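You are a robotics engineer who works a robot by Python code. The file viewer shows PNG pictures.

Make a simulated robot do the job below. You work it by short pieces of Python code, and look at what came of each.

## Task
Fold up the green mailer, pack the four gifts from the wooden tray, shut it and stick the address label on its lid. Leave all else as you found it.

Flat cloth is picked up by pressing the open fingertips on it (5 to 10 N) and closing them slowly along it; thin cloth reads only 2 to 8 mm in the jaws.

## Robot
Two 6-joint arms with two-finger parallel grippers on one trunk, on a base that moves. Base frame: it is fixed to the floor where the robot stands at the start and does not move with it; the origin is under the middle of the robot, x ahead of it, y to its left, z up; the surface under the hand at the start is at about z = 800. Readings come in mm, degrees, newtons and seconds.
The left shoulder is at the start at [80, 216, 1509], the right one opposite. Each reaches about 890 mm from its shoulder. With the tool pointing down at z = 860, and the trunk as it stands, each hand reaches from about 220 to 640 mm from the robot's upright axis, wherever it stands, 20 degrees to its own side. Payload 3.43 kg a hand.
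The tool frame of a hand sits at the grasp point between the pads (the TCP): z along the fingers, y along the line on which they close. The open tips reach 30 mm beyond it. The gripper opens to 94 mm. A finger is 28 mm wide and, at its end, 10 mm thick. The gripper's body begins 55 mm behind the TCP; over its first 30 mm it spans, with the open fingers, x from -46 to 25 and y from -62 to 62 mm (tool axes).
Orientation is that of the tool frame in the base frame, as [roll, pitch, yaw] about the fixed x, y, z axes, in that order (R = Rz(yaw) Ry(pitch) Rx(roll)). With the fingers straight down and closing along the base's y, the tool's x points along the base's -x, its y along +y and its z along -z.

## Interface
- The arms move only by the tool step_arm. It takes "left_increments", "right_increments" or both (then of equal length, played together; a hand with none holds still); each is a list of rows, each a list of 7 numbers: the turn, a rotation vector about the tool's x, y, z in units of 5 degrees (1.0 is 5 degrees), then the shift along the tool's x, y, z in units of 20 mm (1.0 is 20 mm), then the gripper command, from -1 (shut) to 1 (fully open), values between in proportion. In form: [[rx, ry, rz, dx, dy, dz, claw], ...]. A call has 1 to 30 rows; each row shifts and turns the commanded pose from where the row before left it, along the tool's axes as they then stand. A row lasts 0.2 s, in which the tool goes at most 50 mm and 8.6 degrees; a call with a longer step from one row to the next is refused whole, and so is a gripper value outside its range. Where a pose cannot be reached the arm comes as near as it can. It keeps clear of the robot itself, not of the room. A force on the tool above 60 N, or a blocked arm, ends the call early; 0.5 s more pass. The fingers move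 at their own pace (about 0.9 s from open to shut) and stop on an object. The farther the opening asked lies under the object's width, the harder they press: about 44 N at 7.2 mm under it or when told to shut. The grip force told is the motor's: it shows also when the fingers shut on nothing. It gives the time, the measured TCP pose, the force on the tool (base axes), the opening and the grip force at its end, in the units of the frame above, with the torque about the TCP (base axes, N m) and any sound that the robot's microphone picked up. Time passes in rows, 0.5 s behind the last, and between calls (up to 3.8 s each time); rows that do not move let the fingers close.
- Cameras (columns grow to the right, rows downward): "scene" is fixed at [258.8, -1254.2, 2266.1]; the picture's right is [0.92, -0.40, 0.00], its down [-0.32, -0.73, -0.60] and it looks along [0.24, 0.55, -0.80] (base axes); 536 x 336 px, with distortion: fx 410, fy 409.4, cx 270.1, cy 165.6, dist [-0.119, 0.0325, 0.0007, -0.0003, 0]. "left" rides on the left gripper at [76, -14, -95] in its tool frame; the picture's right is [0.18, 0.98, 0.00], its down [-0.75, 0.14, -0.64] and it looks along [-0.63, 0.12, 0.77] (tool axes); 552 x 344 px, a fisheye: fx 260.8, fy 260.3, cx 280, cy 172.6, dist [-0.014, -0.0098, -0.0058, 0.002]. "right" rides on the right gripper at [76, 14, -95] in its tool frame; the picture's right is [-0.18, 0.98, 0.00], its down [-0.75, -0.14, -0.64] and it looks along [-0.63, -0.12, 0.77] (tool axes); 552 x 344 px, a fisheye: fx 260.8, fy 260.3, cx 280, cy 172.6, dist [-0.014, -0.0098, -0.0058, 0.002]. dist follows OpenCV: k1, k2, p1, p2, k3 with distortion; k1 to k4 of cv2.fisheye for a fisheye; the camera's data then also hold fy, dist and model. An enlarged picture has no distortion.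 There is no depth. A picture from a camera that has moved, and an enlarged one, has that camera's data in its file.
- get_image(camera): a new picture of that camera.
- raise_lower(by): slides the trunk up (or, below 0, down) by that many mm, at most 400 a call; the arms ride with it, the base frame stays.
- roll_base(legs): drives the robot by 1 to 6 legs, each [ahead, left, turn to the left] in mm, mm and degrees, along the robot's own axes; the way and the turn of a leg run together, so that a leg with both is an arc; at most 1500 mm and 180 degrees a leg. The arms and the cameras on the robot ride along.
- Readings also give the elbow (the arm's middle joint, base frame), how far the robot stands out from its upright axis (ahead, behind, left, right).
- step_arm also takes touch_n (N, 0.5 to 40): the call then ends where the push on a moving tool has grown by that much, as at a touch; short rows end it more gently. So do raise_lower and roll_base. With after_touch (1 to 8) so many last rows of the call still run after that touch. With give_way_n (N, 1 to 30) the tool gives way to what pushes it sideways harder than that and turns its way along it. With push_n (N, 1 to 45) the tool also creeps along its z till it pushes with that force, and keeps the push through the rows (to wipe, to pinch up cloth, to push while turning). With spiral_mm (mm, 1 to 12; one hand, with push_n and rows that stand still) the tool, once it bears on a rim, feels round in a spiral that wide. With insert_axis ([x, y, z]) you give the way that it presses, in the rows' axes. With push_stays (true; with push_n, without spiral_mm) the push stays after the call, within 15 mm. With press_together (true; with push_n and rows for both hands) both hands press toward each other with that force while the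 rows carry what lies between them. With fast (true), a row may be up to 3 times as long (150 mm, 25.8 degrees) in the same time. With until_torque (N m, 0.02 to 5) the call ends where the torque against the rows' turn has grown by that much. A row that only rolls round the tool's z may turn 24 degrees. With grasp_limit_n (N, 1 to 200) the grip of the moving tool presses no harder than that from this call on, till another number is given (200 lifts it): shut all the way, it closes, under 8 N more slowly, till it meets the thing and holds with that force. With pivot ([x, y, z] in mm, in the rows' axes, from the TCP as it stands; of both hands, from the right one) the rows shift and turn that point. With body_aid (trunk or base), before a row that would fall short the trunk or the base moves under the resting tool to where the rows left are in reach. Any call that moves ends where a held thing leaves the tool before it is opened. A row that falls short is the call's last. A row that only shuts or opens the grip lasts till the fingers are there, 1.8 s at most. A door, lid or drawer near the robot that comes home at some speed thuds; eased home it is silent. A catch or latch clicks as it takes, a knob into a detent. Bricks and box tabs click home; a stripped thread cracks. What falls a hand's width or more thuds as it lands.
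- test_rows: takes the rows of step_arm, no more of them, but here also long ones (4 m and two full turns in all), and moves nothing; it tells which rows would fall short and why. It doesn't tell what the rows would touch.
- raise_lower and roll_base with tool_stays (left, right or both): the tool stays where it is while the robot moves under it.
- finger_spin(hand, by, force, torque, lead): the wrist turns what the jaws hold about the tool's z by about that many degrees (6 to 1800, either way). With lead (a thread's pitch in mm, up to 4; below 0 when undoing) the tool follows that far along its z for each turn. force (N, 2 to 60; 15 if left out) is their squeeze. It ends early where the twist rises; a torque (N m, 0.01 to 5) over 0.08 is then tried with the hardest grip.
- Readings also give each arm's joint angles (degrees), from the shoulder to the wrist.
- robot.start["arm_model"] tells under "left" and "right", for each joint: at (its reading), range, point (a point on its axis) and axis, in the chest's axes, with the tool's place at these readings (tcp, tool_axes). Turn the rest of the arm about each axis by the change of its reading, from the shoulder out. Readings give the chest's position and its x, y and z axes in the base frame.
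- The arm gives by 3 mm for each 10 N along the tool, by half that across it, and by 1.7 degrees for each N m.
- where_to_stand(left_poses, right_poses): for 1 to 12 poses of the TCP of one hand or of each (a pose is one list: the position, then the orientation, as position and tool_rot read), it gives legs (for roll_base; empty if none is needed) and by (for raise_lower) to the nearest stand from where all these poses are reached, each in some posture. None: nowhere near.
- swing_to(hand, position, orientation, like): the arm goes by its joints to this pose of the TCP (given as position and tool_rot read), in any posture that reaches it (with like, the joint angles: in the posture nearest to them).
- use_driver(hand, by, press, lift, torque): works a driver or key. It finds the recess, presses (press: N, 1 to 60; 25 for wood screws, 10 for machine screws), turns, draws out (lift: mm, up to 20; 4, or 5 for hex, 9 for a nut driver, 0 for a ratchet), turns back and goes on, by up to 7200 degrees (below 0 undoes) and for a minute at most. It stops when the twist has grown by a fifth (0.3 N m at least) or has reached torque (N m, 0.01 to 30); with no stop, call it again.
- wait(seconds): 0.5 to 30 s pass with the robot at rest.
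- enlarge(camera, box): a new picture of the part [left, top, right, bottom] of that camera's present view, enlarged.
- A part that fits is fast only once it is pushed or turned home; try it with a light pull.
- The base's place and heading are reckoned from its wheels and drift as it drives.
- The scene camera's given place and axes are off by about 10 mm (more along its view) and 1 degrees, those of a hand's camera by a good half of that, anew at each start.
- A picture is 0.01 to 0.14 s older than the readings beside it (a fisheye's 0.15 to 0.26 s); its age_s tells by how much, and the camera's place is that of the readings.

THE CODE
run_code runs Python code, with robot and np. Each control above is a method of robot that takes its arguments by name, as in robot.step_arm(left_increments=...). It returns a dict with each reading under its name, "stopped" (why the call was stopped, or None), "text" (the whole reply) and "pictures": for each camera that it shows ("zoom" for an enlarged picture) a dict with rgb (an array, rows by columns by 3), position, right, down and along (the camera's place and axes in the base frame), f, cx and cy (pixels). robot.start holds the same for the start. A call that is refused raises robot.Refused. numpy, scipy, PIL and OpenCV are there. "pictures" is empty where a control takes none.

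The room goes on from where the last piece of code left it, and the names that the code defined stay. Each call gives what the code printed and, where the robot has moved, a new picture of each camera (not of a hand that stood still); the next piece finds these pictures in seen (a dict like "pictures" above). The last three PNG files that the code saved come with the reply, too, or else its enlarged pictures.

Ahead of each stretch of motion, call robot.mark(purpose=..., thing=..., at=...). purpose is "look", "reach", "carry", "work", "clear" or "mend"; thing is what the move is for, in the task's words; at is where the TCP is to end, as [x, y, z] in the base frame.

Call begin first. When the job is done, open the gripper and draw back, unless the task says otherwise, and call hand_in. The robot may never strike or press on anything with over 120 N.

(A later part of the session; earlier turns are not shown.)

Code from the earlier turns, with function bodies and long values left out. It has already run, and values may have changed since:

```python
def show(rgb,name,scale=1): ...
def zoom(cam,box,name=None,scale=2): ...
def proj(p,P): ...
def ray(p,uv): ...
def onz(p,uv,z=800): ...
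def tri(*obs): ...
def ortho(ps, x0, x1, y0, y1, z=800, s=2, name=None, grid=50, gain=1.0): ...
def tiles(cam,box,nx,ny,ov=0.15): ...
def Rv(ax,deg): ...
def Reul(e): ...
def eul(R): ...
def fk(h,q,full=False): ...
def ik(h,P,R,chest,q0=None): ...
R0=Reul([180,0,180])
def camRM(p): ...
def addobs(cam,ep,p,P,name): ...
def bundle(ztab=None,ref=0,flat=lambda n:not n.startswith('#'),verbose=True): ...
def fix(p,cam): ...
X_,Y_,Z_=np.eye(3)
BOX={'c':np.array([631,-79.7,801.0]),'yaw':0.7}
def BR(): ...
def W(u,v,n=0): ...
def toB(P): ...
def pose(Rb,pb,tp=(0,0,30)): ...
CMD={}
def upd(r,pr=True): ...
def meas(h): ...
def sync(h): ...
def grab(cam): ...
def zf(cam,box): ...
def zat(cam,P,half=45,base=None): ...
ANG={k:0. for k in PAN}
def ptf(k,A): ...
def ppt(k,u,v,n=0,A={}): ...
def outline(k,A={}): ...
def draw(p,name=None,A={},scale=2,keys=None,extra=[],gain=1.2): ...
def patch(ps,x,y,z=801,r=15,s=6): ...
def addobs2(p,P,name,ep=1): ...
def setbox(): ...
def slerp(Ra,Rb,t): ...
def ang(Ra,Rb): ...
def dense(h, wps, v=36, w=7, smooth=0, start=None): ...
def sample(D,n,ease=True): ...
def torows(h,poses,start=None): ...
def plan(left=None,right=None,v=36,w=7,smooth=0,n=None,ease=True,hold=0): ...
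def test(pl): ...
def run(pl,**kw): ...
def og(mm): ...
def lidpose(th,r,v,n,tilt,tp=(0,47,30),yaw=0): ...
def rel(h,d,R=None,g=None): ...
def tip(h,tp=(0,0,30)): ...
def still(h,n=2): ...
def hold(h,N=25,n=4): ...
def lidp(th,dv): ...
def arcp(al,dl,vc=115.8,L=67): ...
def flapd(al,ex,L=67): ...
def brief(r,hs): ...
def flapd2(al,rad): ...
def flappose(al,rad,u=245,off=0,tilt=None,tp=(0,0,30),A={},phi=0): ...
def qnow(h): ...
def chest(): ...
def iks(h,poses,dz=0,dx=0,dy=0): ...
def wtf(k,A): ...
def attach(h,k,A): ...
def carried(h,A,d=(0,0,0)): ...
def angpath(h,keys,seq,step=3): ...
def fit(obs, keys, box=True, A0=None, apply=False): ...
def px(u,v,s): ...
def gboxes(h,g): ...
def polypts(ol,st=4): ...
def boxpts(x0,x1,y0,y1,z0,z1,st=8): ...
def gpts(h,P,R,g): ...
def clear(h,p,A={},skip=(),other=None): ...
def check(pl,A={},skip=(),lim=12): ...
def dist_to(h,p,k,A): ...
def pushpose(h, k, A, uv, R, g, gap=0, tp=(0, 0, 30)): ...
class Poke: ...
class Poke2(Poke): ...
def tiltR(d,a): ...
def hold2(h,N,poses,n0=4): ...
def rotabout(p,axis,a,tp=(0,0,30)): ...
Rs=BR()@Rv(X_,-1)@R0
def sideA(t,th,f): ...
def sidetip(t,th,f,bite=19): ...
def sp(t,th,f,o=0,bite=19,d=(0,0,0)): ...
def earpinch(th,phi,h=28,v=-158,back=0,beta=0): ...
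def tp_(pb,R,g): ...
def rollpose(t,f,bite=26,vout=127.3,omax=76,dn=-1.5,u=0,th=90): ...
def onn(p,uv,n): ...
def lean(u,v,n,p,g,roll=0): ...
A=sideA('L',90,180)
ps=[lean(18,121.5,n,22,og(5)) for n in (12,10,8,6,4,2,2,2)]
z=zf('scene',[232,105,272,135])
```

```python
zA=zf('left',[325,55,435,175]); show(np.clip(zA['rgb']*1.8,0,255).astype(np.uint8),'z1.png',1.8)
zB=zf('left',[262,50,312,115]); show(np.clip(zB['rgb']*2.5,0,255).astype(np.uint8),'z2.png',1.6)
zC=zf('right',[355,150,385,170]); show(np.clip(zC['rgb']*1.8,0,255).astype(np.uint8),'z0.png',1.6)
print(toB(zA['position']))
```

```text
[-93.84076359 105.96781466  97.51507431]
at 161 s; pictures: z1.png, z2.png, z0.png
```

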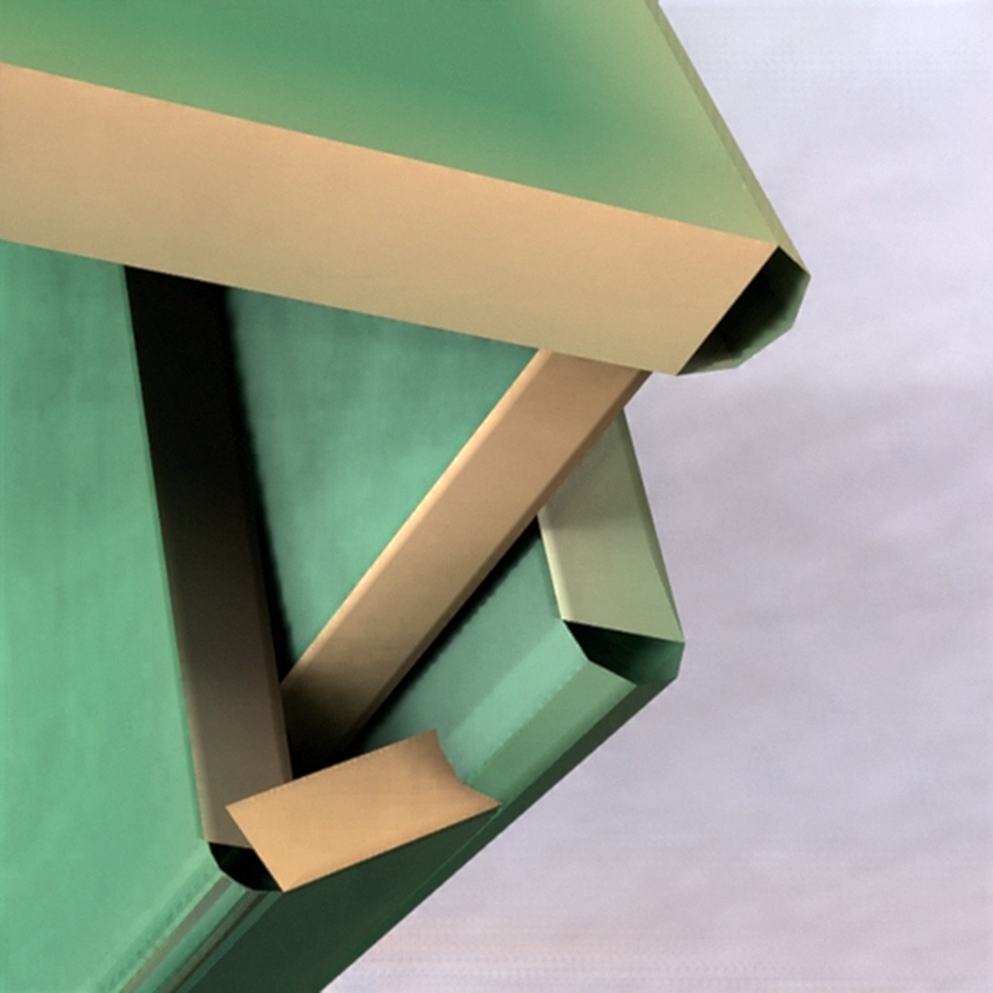

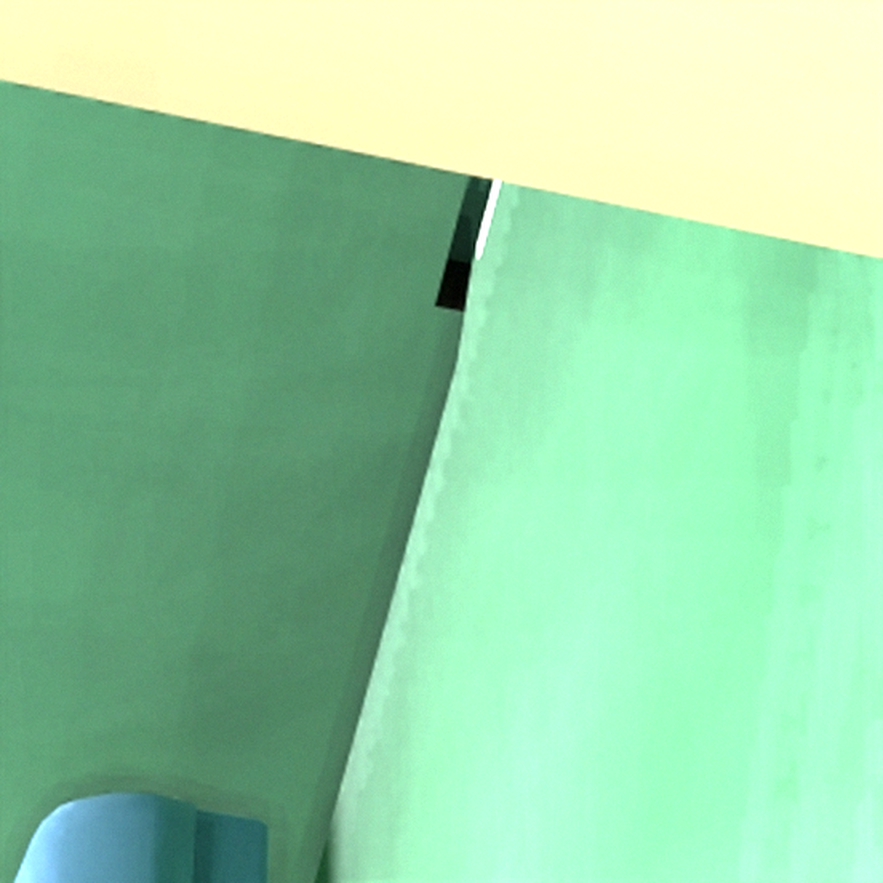

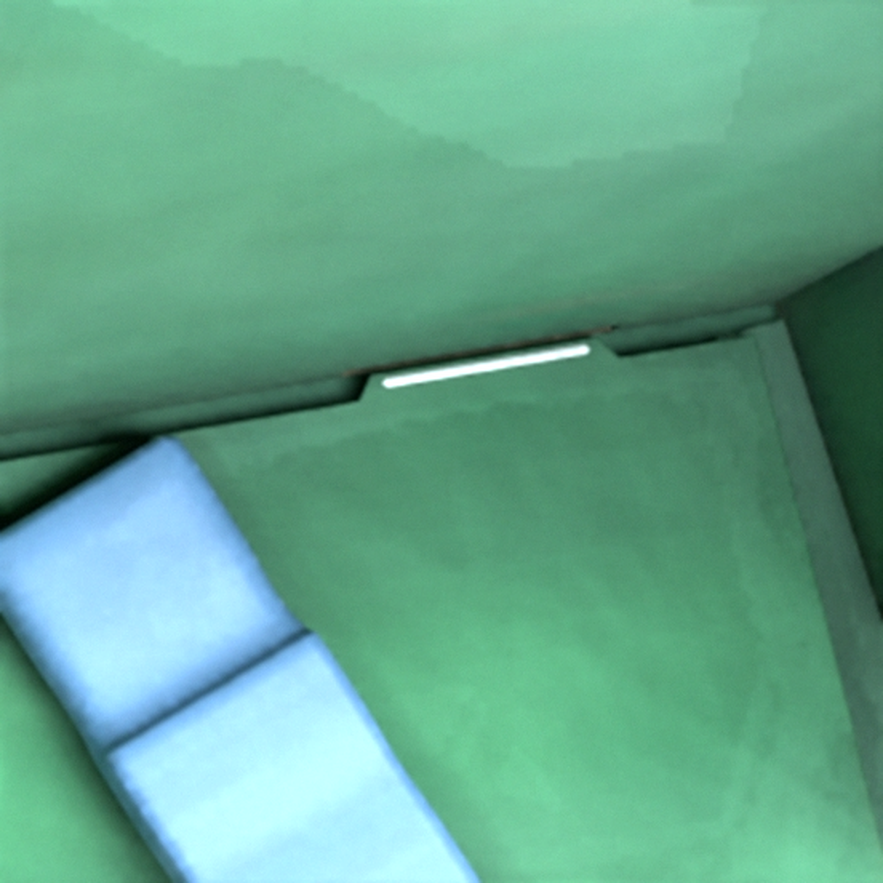

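```python
ps=[lean(17,v,n,22,og(5)) for v,n in ((123,0),(124.5,-2),(125,-4),(125,-6),(125,-8),(125,-8),(125,-8))]
r=run({'left':ps},touch_n=24)
print(toB(tip('left')))
zA=zf('left',[325,55,435,175]); show(np.clip(zA['rgb']*1.8,0,255).astype(np.uint8),'z1.png',1.4)
zC=zf('right',[355,150,385,170]); show(np.clip(zC['rgb']*1.8,0,255).astype(np.uint8),'z0.png',1.4)
z=zf('scene',[232,105,272,135]); show(np.clip(z['rgb']*1.5,0,255).astype(np.uint8),'z2.png',1.6)
```

```text
t 163.0 stopped: None []
   left P [691.5   4.9 837.9] c-m [ -2.5   4.4 -15.6] 0.6 F [-4.6, 5.5, 37.2] T [0.19, 0.66, -0.02] open 13.5 13.8 q [-24, -6, 0, 83, -6, -55, 16]
   right P [ 710.6 -304.5  848.9] c-m [-0.3  0.9  2.8] 0.6 F [1.7, -5.3, -0.7] T [-0.14, -0.02, -0.18] open 6.9 13.0 q [24, 10, 0, 57, 43, -84, -114]
[ 20.18469491 120.95706669   7.56495478]
at 165 s; pictures: scene, left, z1.png, z0.png, z2.png
```

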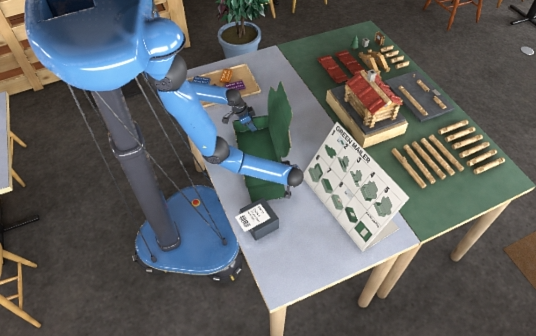

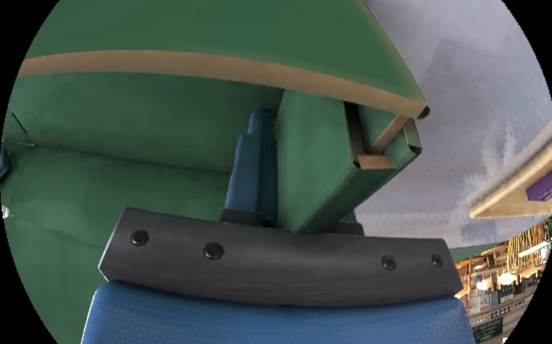

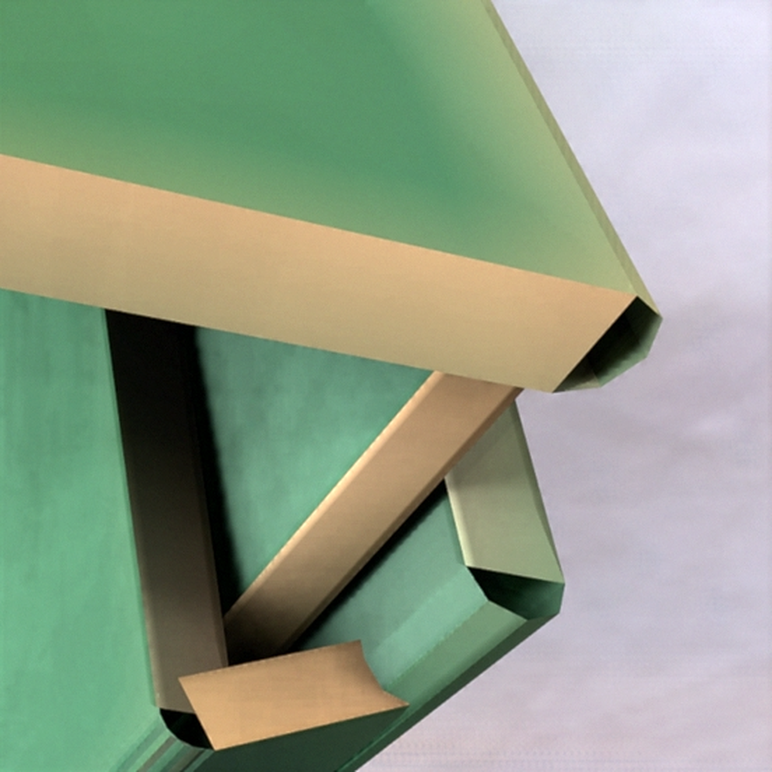

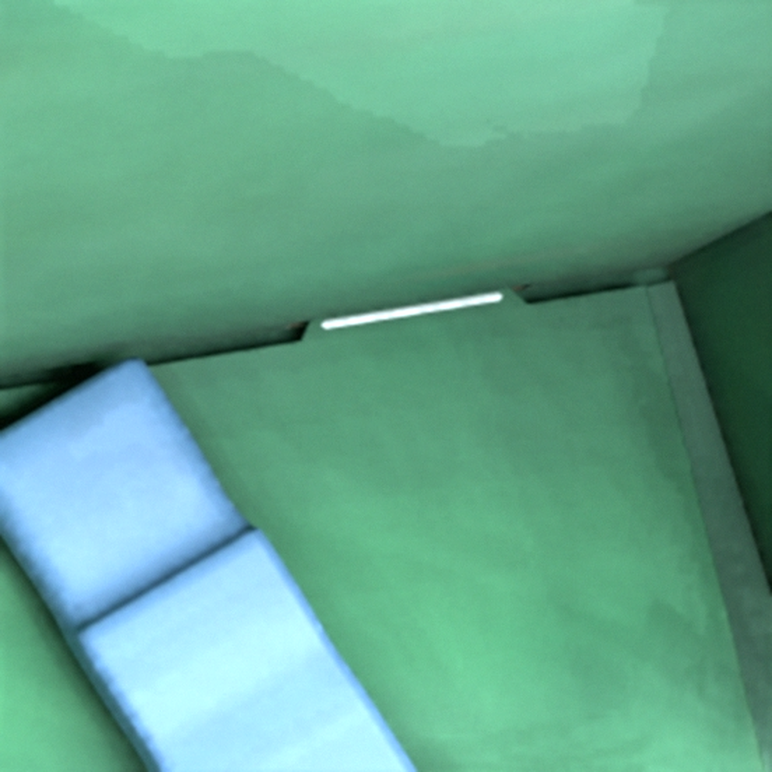

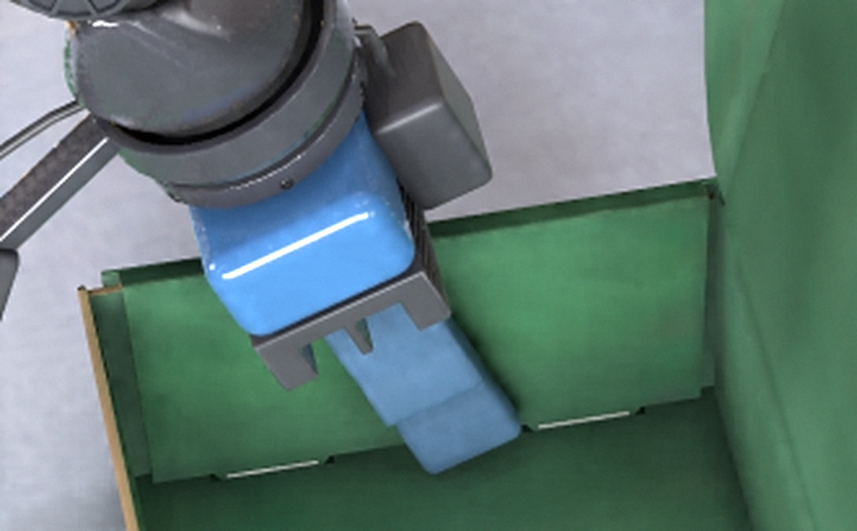

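```python
print(r.keys())
ps=[lean(17,124.5,-8,22,og(o)) for o in (17.5,17.5,17.5,17.5)]
r=run({'left':ps})
print(toB(tip('left')))
zA=zf('left',[325,55,435,175]); show(np.clip(zA['rgb']*1.8,0,255).astype(np.uint8),'z1.png',1.4)
zC=zf('right',[355,150,385,170]); show(np.clip(zC['rgb']*1.8,0,255).astype(np.uint8),'z0.png',1.4)
z=zf('scene',[232,105,272,135]); show(np.clip(z['rgb']*1.5,0,255).astype(np.uint8),'z2.png',1.6)
```

```text
dict_keys(['stopped', 'text', 'time_s', 'left_position', 'left_tool_rot', 'left_force', 'left_mean force', 'left_wrist_torque', 'left_opening', 'left_grasp_force', 'left_joint angles', 'left_elbow', 'right_position', 'right_tool_rot', 'right_force', 'right_mean force', 'right_wrist_torque', 'right_opening', 'right_grasp_force', 'right_joint angles', 'right_elbow', "left joints allow a turn about the tool's z of", 'trunk travel left (down, up)', 'robot x, y, heading', 'stands out', 'chest position', 'chest axes', 'stops so far', 'pictures'])
t 167.9 stopped: None ['heard: click, click, click, click']
   left P [691.6   7.4 835.7] c-m [ -2.7   1.4 -13.4] 1.1 F [-2.4, 9.1, 32.1] T [-0.1, 0.76, -0.29] open 17.4 0.0 q [-23, -6, 0, 82, -5, -55, 14]
   right P [ 710.2 -303.9  849.6] c-m [0.1 0.3 2.1] 0.5 F [2.3, -3.8, -2.8] T [-0.04, 0.0, -0.17] open 6.8 11.7 q [24, 10, 0, 57, 43, -84, -115]
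[ 19.69013805 123.1031397    5.30878711]
at 168 s; pictures: scene, left, z1.png, z0.png, z2.png
```

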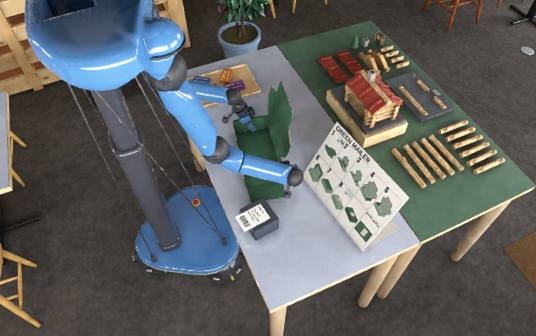

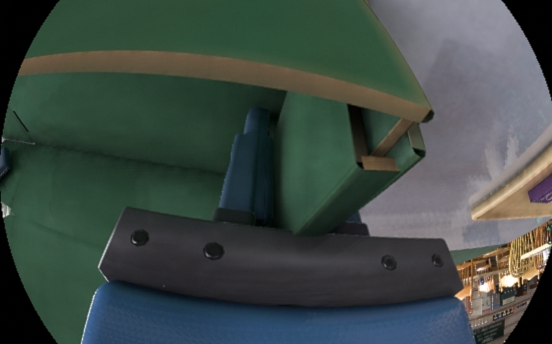

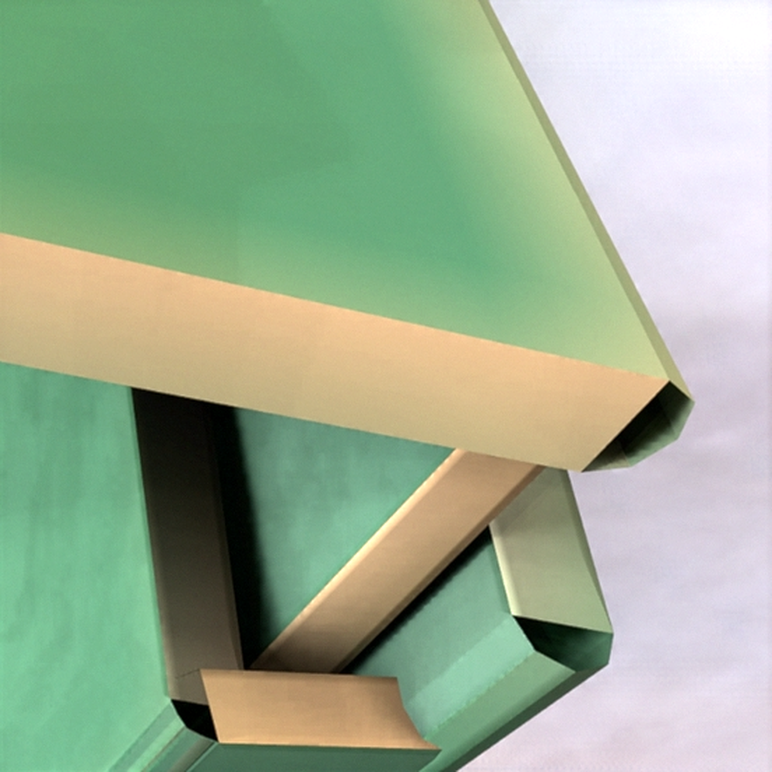

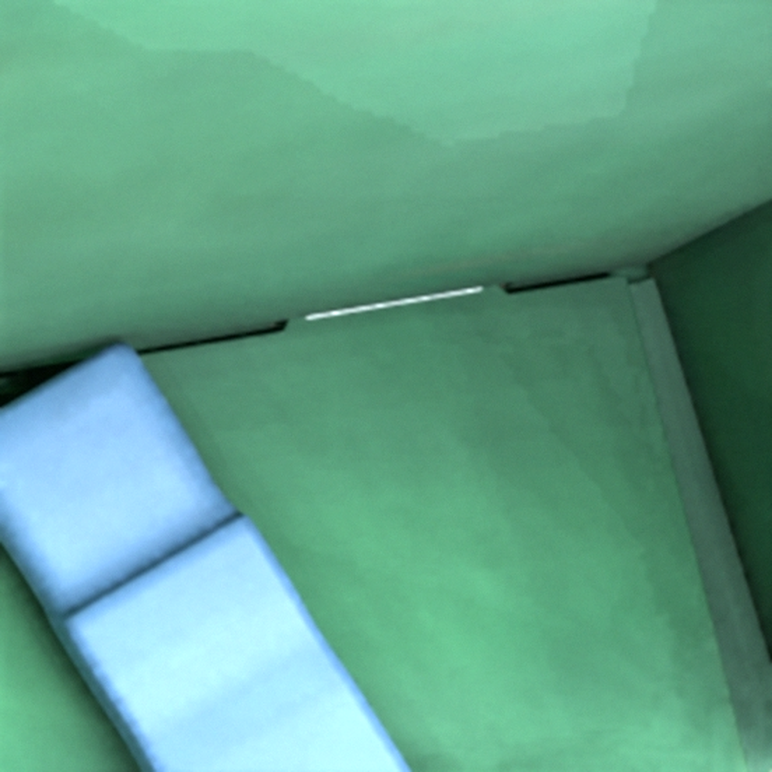

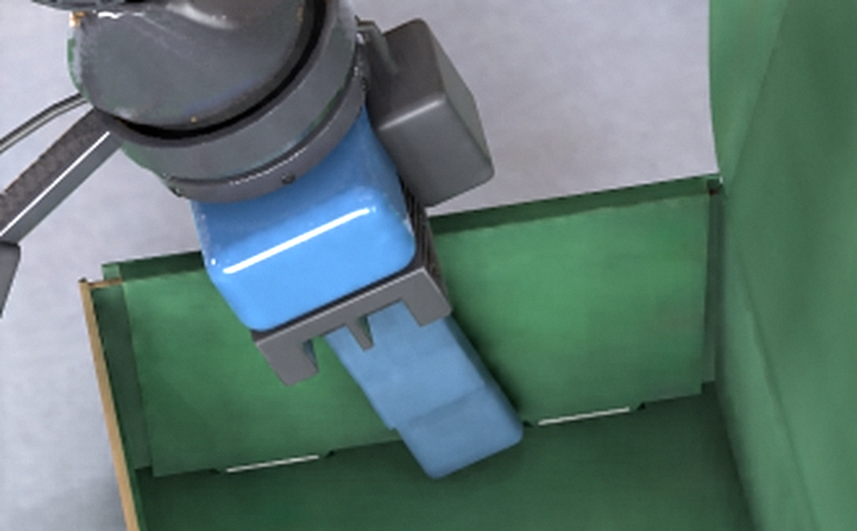

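```python
ANG.update({'outL':90,'ridgeL':88,'inL':92,'earBL':90,'earFL':90,'front':86})
robot.mark(purpose='work',thing='green mailer: hold it down by its left wall',at=meas('left')[0].round().tolist())
pl={'left':[lean(u,v,n,22,og(o)) for u,v,n,o in ((18,125,-6.5,12),(19,125.5,-5,6),(19,125.5,-4.5,6),(19,125.5,-4.5,6))],'right':[CMD['right']+(og(12),)]*4}
r=run(pl)
pR=grab('right'); pL=grab('left'); pS=grab('scene')
draw(pR,'r.png',{},2); draw(pL,'l.png',{},2)
zS=zf('scene',[222,100,312,205]); draw(zS,'s.png',{},2,gain=1.4)
```

```text
t 169.4 stopped: None []
   left P [691.8   7.2 835.6] c-m [-0.7  2.2 -9.8] 0.4 F [-6.6, 4.5, 24.1] T [0.08, 0.64, 0.15] open 14.1 11.1 q [-23, -6, 0, 82, -6, -55, 16]
   right P [ 710.1 -301.9  848.7] c-m [ 0.2 -1.7  3. ] 0.8 F [0.2, 0.2, 0.2] T [-0.04, -0.02, -0.01] open 11.9 0.1 q [24, 10, 0, 56, 43, -84, -114]
at 169 s; pictures: scene, right, left, r.png, l.png, s.png
```

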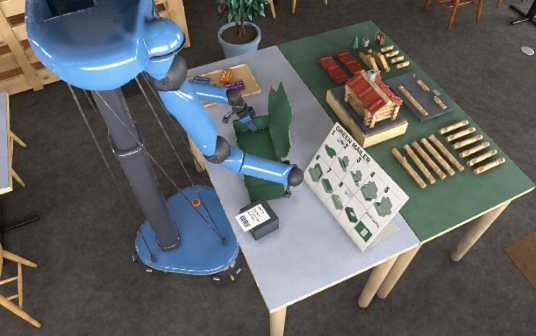

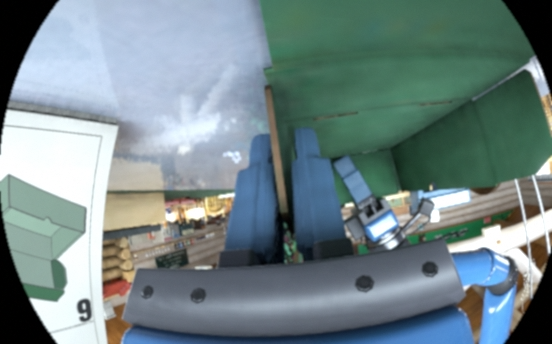

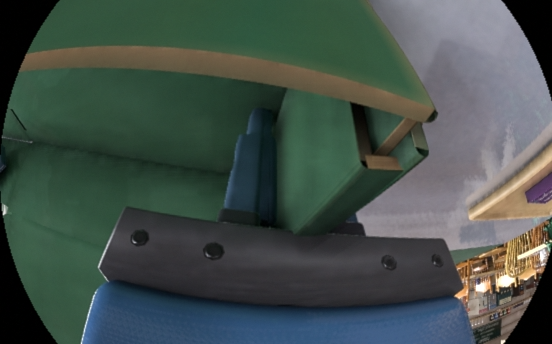

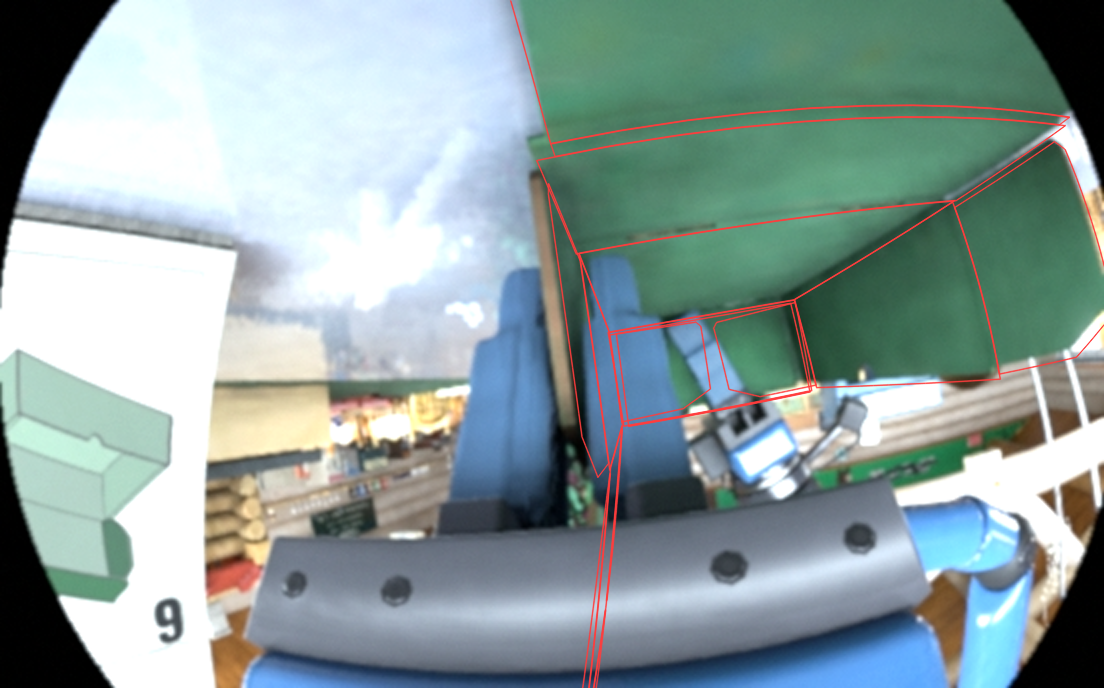

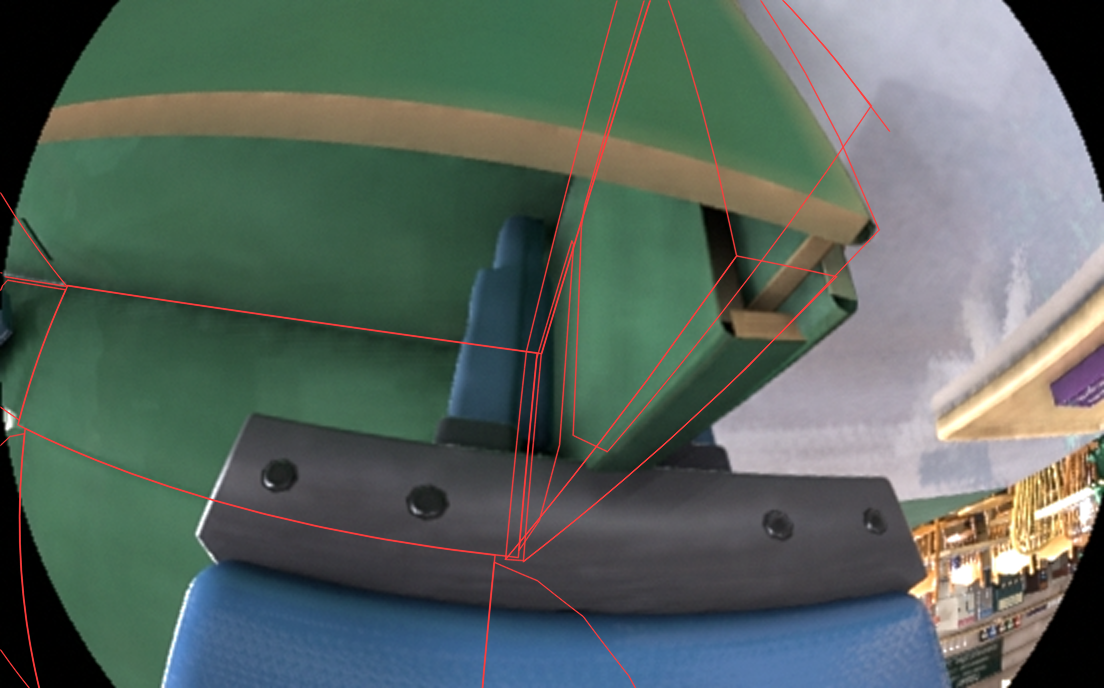

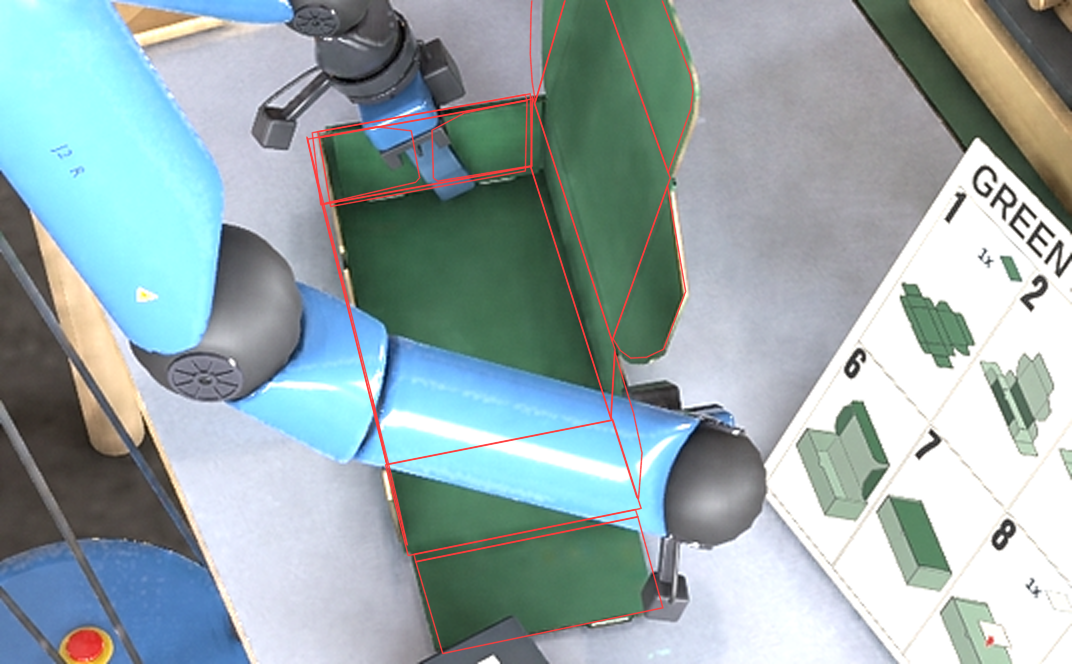

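```python
z1=zf('left',[0,95,60,160]); show(np.clip(z1['rgb']*2.5,0,255).astype(np.uint8),'z1.png',1.5)
z0=zf('right',[305,80,465,135]); show(np.clip(z0['rgb']*1.5,0,255).astype(np.uint8),'z0.png',1.5)
z2=zf('scene',[236,108,276,138]); show(np.clip(z2['rgb']*1.7,0,255).astype(np.uint8),'z2.png',1.6)
```

```text
at 169 s; pictures: z1.png, z0.png, z2.png
```

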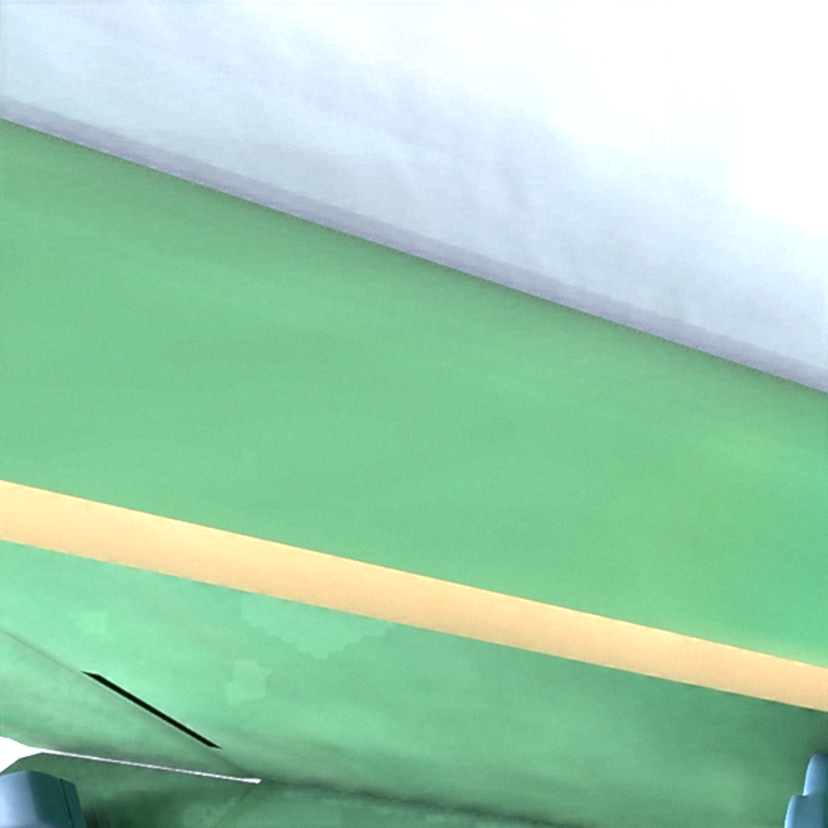

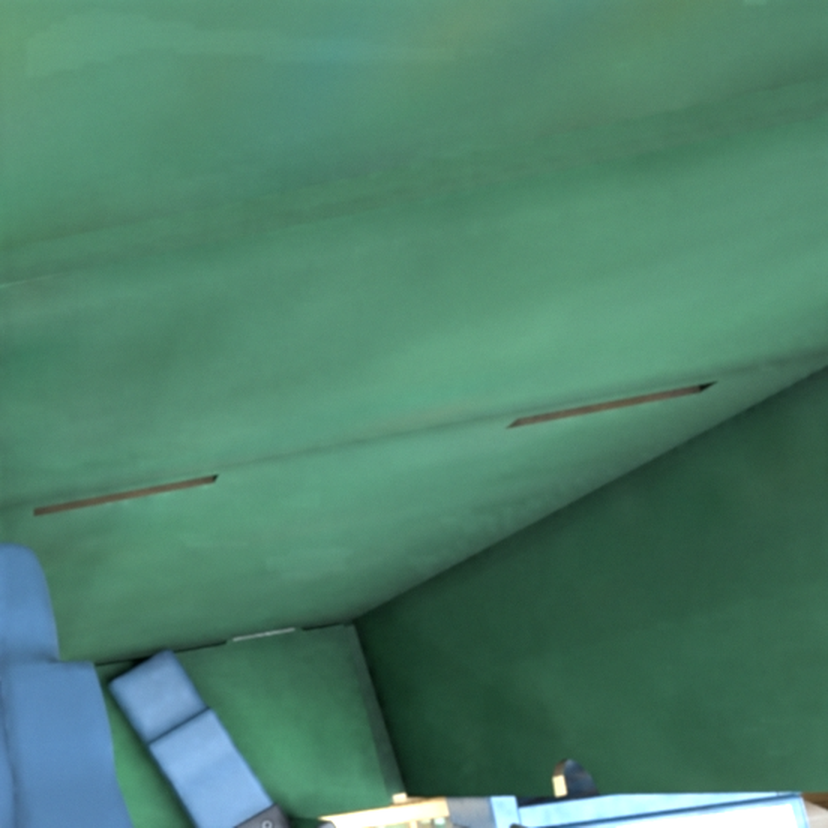

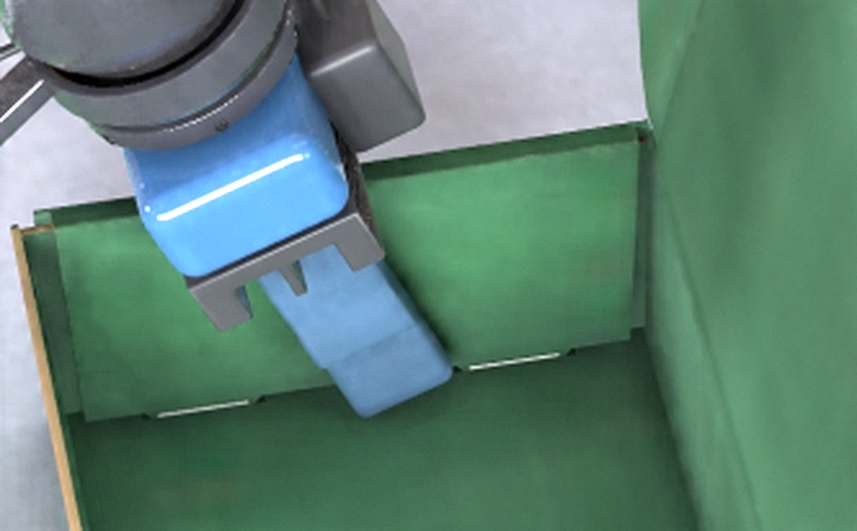

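```python
obs=[(z1,px(92,674,1.5),'floor',(26,-118.7,0)),(z1,px(214,747,1.5),'floor',(58.5,-118.7,0)),
(z0,px(34,513,1.5),'floor',(58.5,-118.7,-.5)),(z0,px(216,479,1.5),'floor',(26,-118.7,-.5)),(z0,px(513,423,1.5),'floor',(-26,-118.7,-.5)),(z0,px(710,385,1.5),'floor',(-58.5,-118.7,-.5)),
(z0,px(262,635,1.5),'floor',(-42.3,117.4,0.5)),(z2,px(204,409,1.6),'floor',(-42.3,117.4,0.5)),(z2,px(515,361,1.6),'floor',(42.3,117.4,0.5)),
(z2,px(17,228,1.6),'front',(-156.2,122,-1.2)),(z0,px(408,797,1.5),'front',(-156.2,122,1.2))]
A=fit(obs,['front'],apply=True)
print(toB(tip('left')),toB(tip('right')))
ANG['back']=87
def earfold(beta):
    t=min(1,beta/80); return earpinch(87,45-23*t,h=28-4*t,v=-158-12*t,beta=beta)+(og(11),)
bs=list(np.linspace(0,133,20))
ps=[earfold(b) for b in bs]
print(np.round(ps[0][0]-CMD['right'][0],1),ang(ps[0][1],CMD['right'][1]))
check({'right':ps},lambda i:{'earBR':bs[i]},lim=25); test({'right':ps}); print(iks('right',ps[::4]+ps[-1:]))
```

```text
box [ 667.7 -115.6  802.5] -12.13 angles {'front': 84.9} res [1.9 1.8 1.4 1.2 1.4 1.4 3.6 0.8 0.5 1.2 4.9]
[  8.80252787 125.37247702   5.20687536] [  79.35434495 -152.05711987   25.00540415]
[ 1.7 -4.8 -0.1] 2.776487967000857
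right 20 rows; near: {'earBR': (2.2, 'finger', 0), 'dustR': (14.3, 'cam2', 1), 'outR': (18.0, 'tip', 1), 'table': (19.7, '', 0), 'disp': (11.0, 'cam', 3), 'earFR': (21.3, 'cam', 9), 'floor': (20.6, 'tip', 19), 'front': (23.3, 'cam', 15), 'back': (16.0, 'tip', 19), 'lid': (11.5, 'rail', 19)}
20 rows: every row is in reach
[([25, 11, 56, 43, -85, -113], 0.0), ([21, -7, 82, 37, -69, -82], 0.0), ([6, -15, 93, 16, -56, -34], 0.0), ([-11, -13, 94, -6, -62, 19], 0.0), ([-22, -7, 88, -17, -71, 60], 0.0), ([-25, 0, 80, -20, -79, 83], 0.0)]
at 169 s; pictures: scene
```

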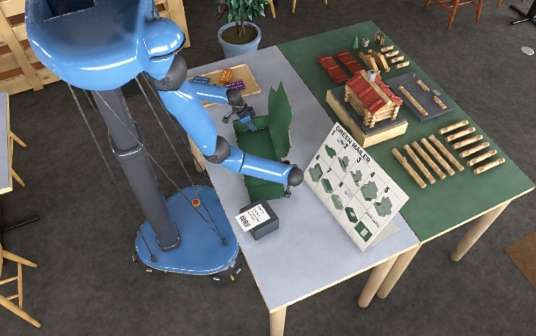

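```python
BOX['c']=W(0,3.0,0); print(toB(tip('left')),toB(tip('right')))
def earfold(beta,h=None):
    t=min(1,beta/30); t=1-(1-t)**1.5
    return earpinch(87,45-23*t,h=28-4*t if h is None else h,v=-157-13*t,beta=beta)+(og(11),)
bs=[3,7,12,18,24,31,38,46,54,62,70,78,86,94,102,110,117,123,128,132,134,134]
ps=[earfold(b) for b in bs]
print([round(ang(a[1],b[1]),1) for a,b in zip([CMD['right']]+ps,ps)])
check({'right':ps},lambda i:{'earBR':bs[i]},lim=30); test({'right':ps})
back=[(131,27,14),(125,36,18),(118,48,22),(111,62,24),(104,76,24),(98,88,24)]
ps2=[earfold(b,h)[:2]+(og(o),) for b,h,o in back]
print([round(ang(a[1],b[1]),1) for a,b in zip(ps[-1:]+ps2,ps2)])
check({'right':ps2},lambda i:{'earBR':back[i][0]},lim=30)
```

```text
[  8.80252787 122.37247702   5.20687536] [  79.35434495 -155.05711987   25.00540415]
[np.float64(6.3), np.float64(5.8), np.float64(6.9), np.float64(7.7), np.float64(7.1), np.float64(7.3), np.float64(7.0), np.float64(8.0), np.float64(8.0), np.float64(8.0), np.float64(8.0), np.float64(8.0), np.float64(8.0), np.float64(8.0), np.float64(8.0), np.float64(8.0), np.float64(7.0), np.float64(6.0), np.float64(5.0), np.float64(4.0), np.float64(2.0), np.float64(0.0)]
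right 22 rows; near: {'earBR': (2.2, 'finger', 0), 'dustR': (5.8, 'cam2', 2), 'outR': (18.1, 'tip', 1), 'table': (19.8, '', 0), 'back': (15.4, 'tip', 20), 'ridgeR': (26.1, 'tip', 4), 'floor': (20.6, 'tip', 19), 'earFR': (28.8, 'cam', 12), 'front': (23.3, 'cam', 15), 'lid': (10.1, 'rail', 20)}
22 rows: every row is in reach
[np.float64(3.0), np.float64(6.0), np.float64(7.0), np.float64(7.0), np.float64(7.0), np.float64(6.0)]
right 6 rows; near: {'earBR': (3.7, 'finger', 0), 'lid': (14.6, 'rail', 0), 'back': (16.1, 'tip', 0), 'floor': (23.6, 'tip', 0), 'table': (26.1, '', 0)}
at 169 s; pictures: scene
```

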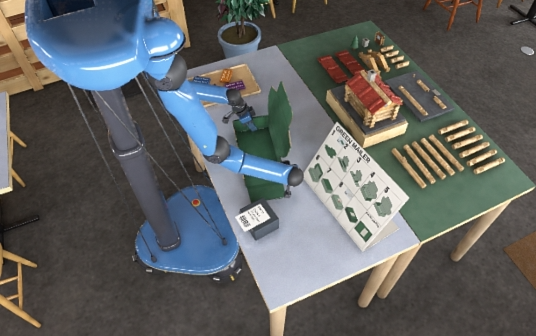

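```python
def earfold(beta,h=None):
    t=min(1,beta/36); t=1-(1-t)**1.5
    return earpinch(87,45-23*t,h=28-4*t if h is None else h,v=-157-13*t,beta=beta)+(og(11),)
bs=[3,7,12,18,24,31,38,46,54,62,70,78,86,94,102,110,117,124,130,134,136,136,136]
ps=[earfold(b) for b in bs]
check({'right':ps},lambda i:{'earBR':bs[i]},lim=30)
robot.mark(purpose='work',thing='right rear ear of the green mailer: fold it in',at=ps[-1][0].round().tolist())
r=run({'right':ps+ps2})
pR=grab('right'); pL=grab('left')
ANG['earBR']=90
draw(pR,'r.png',{},2)
zS=zf('scene',[232,130,302,205]); draw(zS,'s.png',{},2,gain=1.4)
```

```text
right 23 rows; near: {'earBR': (2.2, 'finger', 0), 'dustR': (7.4, 'cam2', 2), 'outR': (18.1, 'tip', 1), 'table': (19.8, '', 0), 'back': (14.1, 'tip', 20), 'ridgeR': (27.0, 'tip', 4), 'disp': (29.9, 'cam', 3), 'floor': (20.4, 'tip', 20), 'earFR': (28.8, 'cam', 12), 'front': (23.3, 'cam', 15), 'lid': (7.4, 'rail', 20), 'hand': (27.3, 'cam', 20)}
t 177.0 stopped: None []
   left P [692.    7.1 835.6] c-m [-0.9  2.3 -9.8] 0.7 F [-6.4, 4.2, 23.6] T [0.0, 0.7, -0.05] open 13.9 13.0 q [-23, -6, 0, 82, -6, -56, 15]
   right P [ 673.5 -230.8  919.9] c-m [-2.6 -0.1  1.3] 0.5 F [0.0, -0.5, 0.0] T [0.02, 0.02, -0.03] open 24.0 0.0 q [-17, -12, 0, 104, -12, -78, 38]
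at 177 s; pictures: scene, right, r.png, s.png
```

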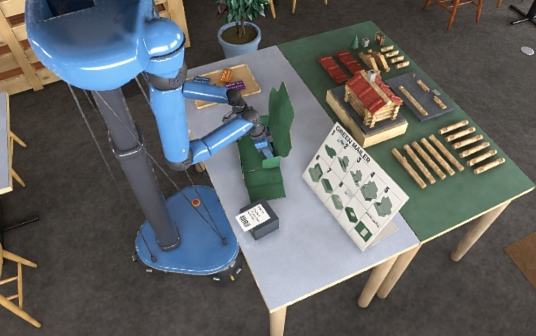

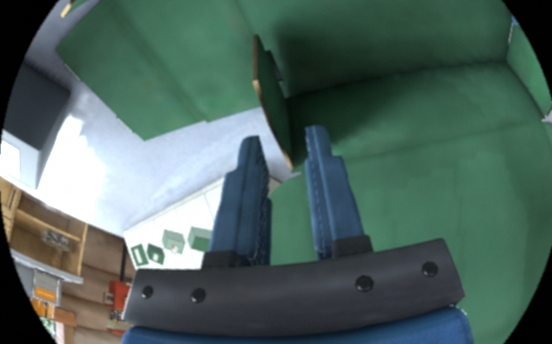

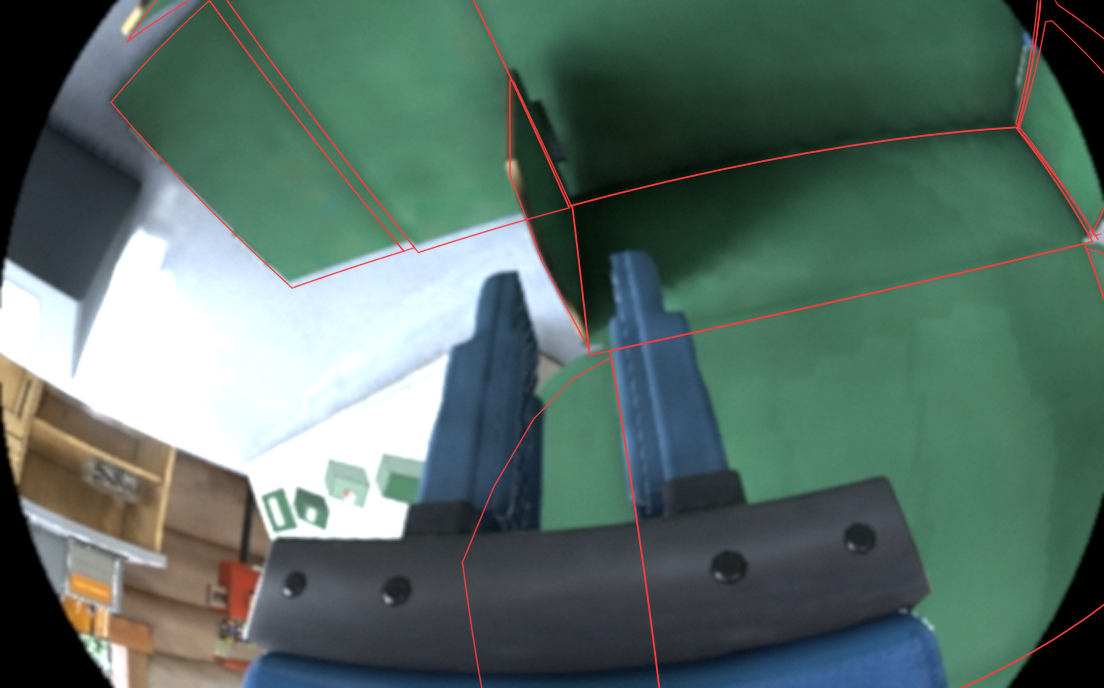

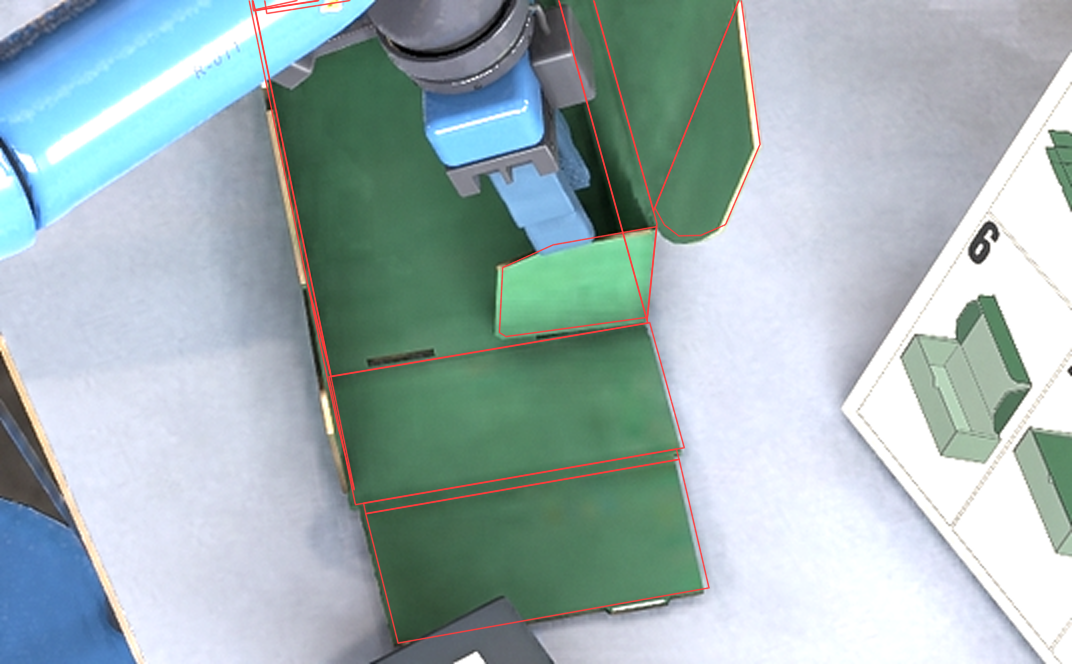

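```python
obs=[(zS,px(369,362,2),'floor',(-58.5,-118.7,0)),(zS,px(434,352,2),'floor',(-26,-118.7,0)),(zS,px(703,590,2),'inR',(74.55,-282.8,0)),(zS,px(678,450,2),'outR',(81,-201.6,0)),(zS,px(349,505,2),'outR',(-81,-201.6,0)),
(pR,px(290,281,2),'inR',(74.55,-282.8,0)),(pR,px(110,97,2),'inR',(-74.55,-282.8,0)),(pR,px(417,247,2),'outR',(81,-201.6,0)),(pR,px(1016,126,2),'floor',(79,121,0)),
(z2,px(204,409,1.6),'floor',(-42.3,117.4,0.5)),(z2,px(515,361,1.6),'floor',(42.3,117.4,0.5)),
(zS,px(498,266,2),'earBR',(138.2,-197.3,-1.2)),(pR,px(513,170,2),'earBR',(138.2,-197.3,-1.2)),(zS,px(653,229,2),'back',(156.5,-122,-1.2)),(pR,px(590,350,2),'back',(156.5,-122,-1.2)),
(zS,px(303,285,2),'front',(-156.2,-122,-1.2)),(zS,px(328,432,2),'earFR',(-138.2,-197.3,-1.2))]
A=fit(obs,['front','back','earBR','earFR'],apply=True); print(toB(tip('left')))
Rv0=BR()@R0
def fpush(b,gap=0,R=None): return pushpose('right','earFR',{'earFR':b,'front':ANG['front']+min(3,b/10)},(-80-16,-122-46),Rv0 if R is None else R,-1,gap)
for b in (0,30,60,90,120,134): 
    p=fpush(b); print(b,toB(p[0]+p[1]@[0,0,30]).round(1),clear('right',p,{'earFR':b})[:4])
```

```text
box [ 667.  -112.8  802.5] -12.39 angles {'front': 85.6, 'back': 87.3, 'earBR': 92.4, 'earFR': -1.7} res [0.5 0.8 0.2 0.8 0.6 2.7 1.3 1.9 1.4 1.6 1.6 0.3 0.9 2.3 1.8 1.4 0.6]
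[  9.67718074 122.75506891   5.16836807]
0 [-103.1 -168.    14.3] [(0.0, 'earFR', 'finger'), (16.3, 'outR', 'tip'), (16.8, 'table', ''), (22.0, 'front', 'rail')]
30 [ -79.3 -174.5   16. ] [(-2.2, 'earFR', 'finger'), (16.0, 'outR', 'tip'), (18.5, 'table', ''), (21.7, 'ridgeR', 'tip')]
60 [ -53.4 -167.1   16.6] [(-1.6, 'earFR', 'finger'), (16.6, 'outR', 'tip'), (19.1, 'table', ''), (25.8, 'front', 'rail')]
90 [ -34.5 -141.7   17.1] [(0.0, 'earFR', 'finger'), (17.1, 'outR', 'tip'), (18.0, 'floor', 'tip'), (19.6, 'table', '')]
120 [ -28.6 -120.    17.2] [(0.9, 'earFR', 'finger'), (17.2, 'floor', 'tip'), (17.2, 'outR', 'tip'), (18.8, 'earBR', 'tip')]
134 [ -30.1 -108.    17.2] [(2.1, 'earFR', 'finger'), (17.2, 'floor', 'tip'), (17.5, 'outR', 'tip'), (19.7, 'table', '')]
at 177 s; pictures: none, as the robot has not moved
```

```python
def fpush(b,gap=0): return pushpose('right','earFR',{'earFR':b,'front':85.6+3*np.sin(np.radians(min(b*1.5,180)))},(-80-16,-122-46),Rv0,-1,gap)
Rc=CMD['right'][1]
wps=[tp_((-20,-135,98),slerp(Rc,Rv0,.5),og(8)),tp_((-85,-165,100),Rv0,-1),tp_((-116,-168,88),Rv0,-1),tp_((-116,-168,45),Rv0,-1),tp_((-110,-168,18),Rv0,-1)]
pl=plan(right=wps,smooth=20,ease=False)
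check(pl,{},lim=30)
bs=[3,12,24,36,48,60,72,84,96,108,118,127,133,137,137,137]
ps=[fpush(b) for b in bs]
check({'right':ps},lambda i:{'earFR':bs[i]},lim=30)
ps2=[fpush(b) for b in (130,118,104,92)]+[fpush(88,8)]
test({'right':pl['right']+ps})
RsR=BR()@Rv(X_,1)@R0; print((BR().T@RsR).round(3))
pp=(W(0,-292,-2)-RsR@[0,10,30],RsR,-1); print(clear('right',pp,{'earFR':90})[:5])
```

```text
right 7 rows; near: {'earBR': (26.1, 'tip', 0), 'earFR': (5.5, 'finger', 6), 'table': (20.5, '', 6), 'outR': (23.1, 'tip', 6), 'front': (25.8, 'rail', 6)}
right 16 rows; near: {'earFR': (-1.8, 'finger', 3), 'outR': (15.1, 'tip', 1), 'table': (17.0, '', 0), 'front': (22.3, 'rail', 0), 'ridgeR': (21.5, 'tip', 2), 'inR': (26.0, 'tip', 2), 'floor': (18.3, 'tip', 8), 'earBR': (20.1, 'tip', 10)}
23 rows: every row is in reach
[[-1.     0.     0.   ]
 [ 0.     1.     0.017]
 [ 0.     0.017 -1.   ]]
[(0.1, 'table', ''), (5.9, 'inR', 'tip'), (7.6, 'disp', 'finger'), (80.1, 'ridgeR', 'finger'), (86.0, 'outR', 'finger')]
at 177 s; pictures: scene
```

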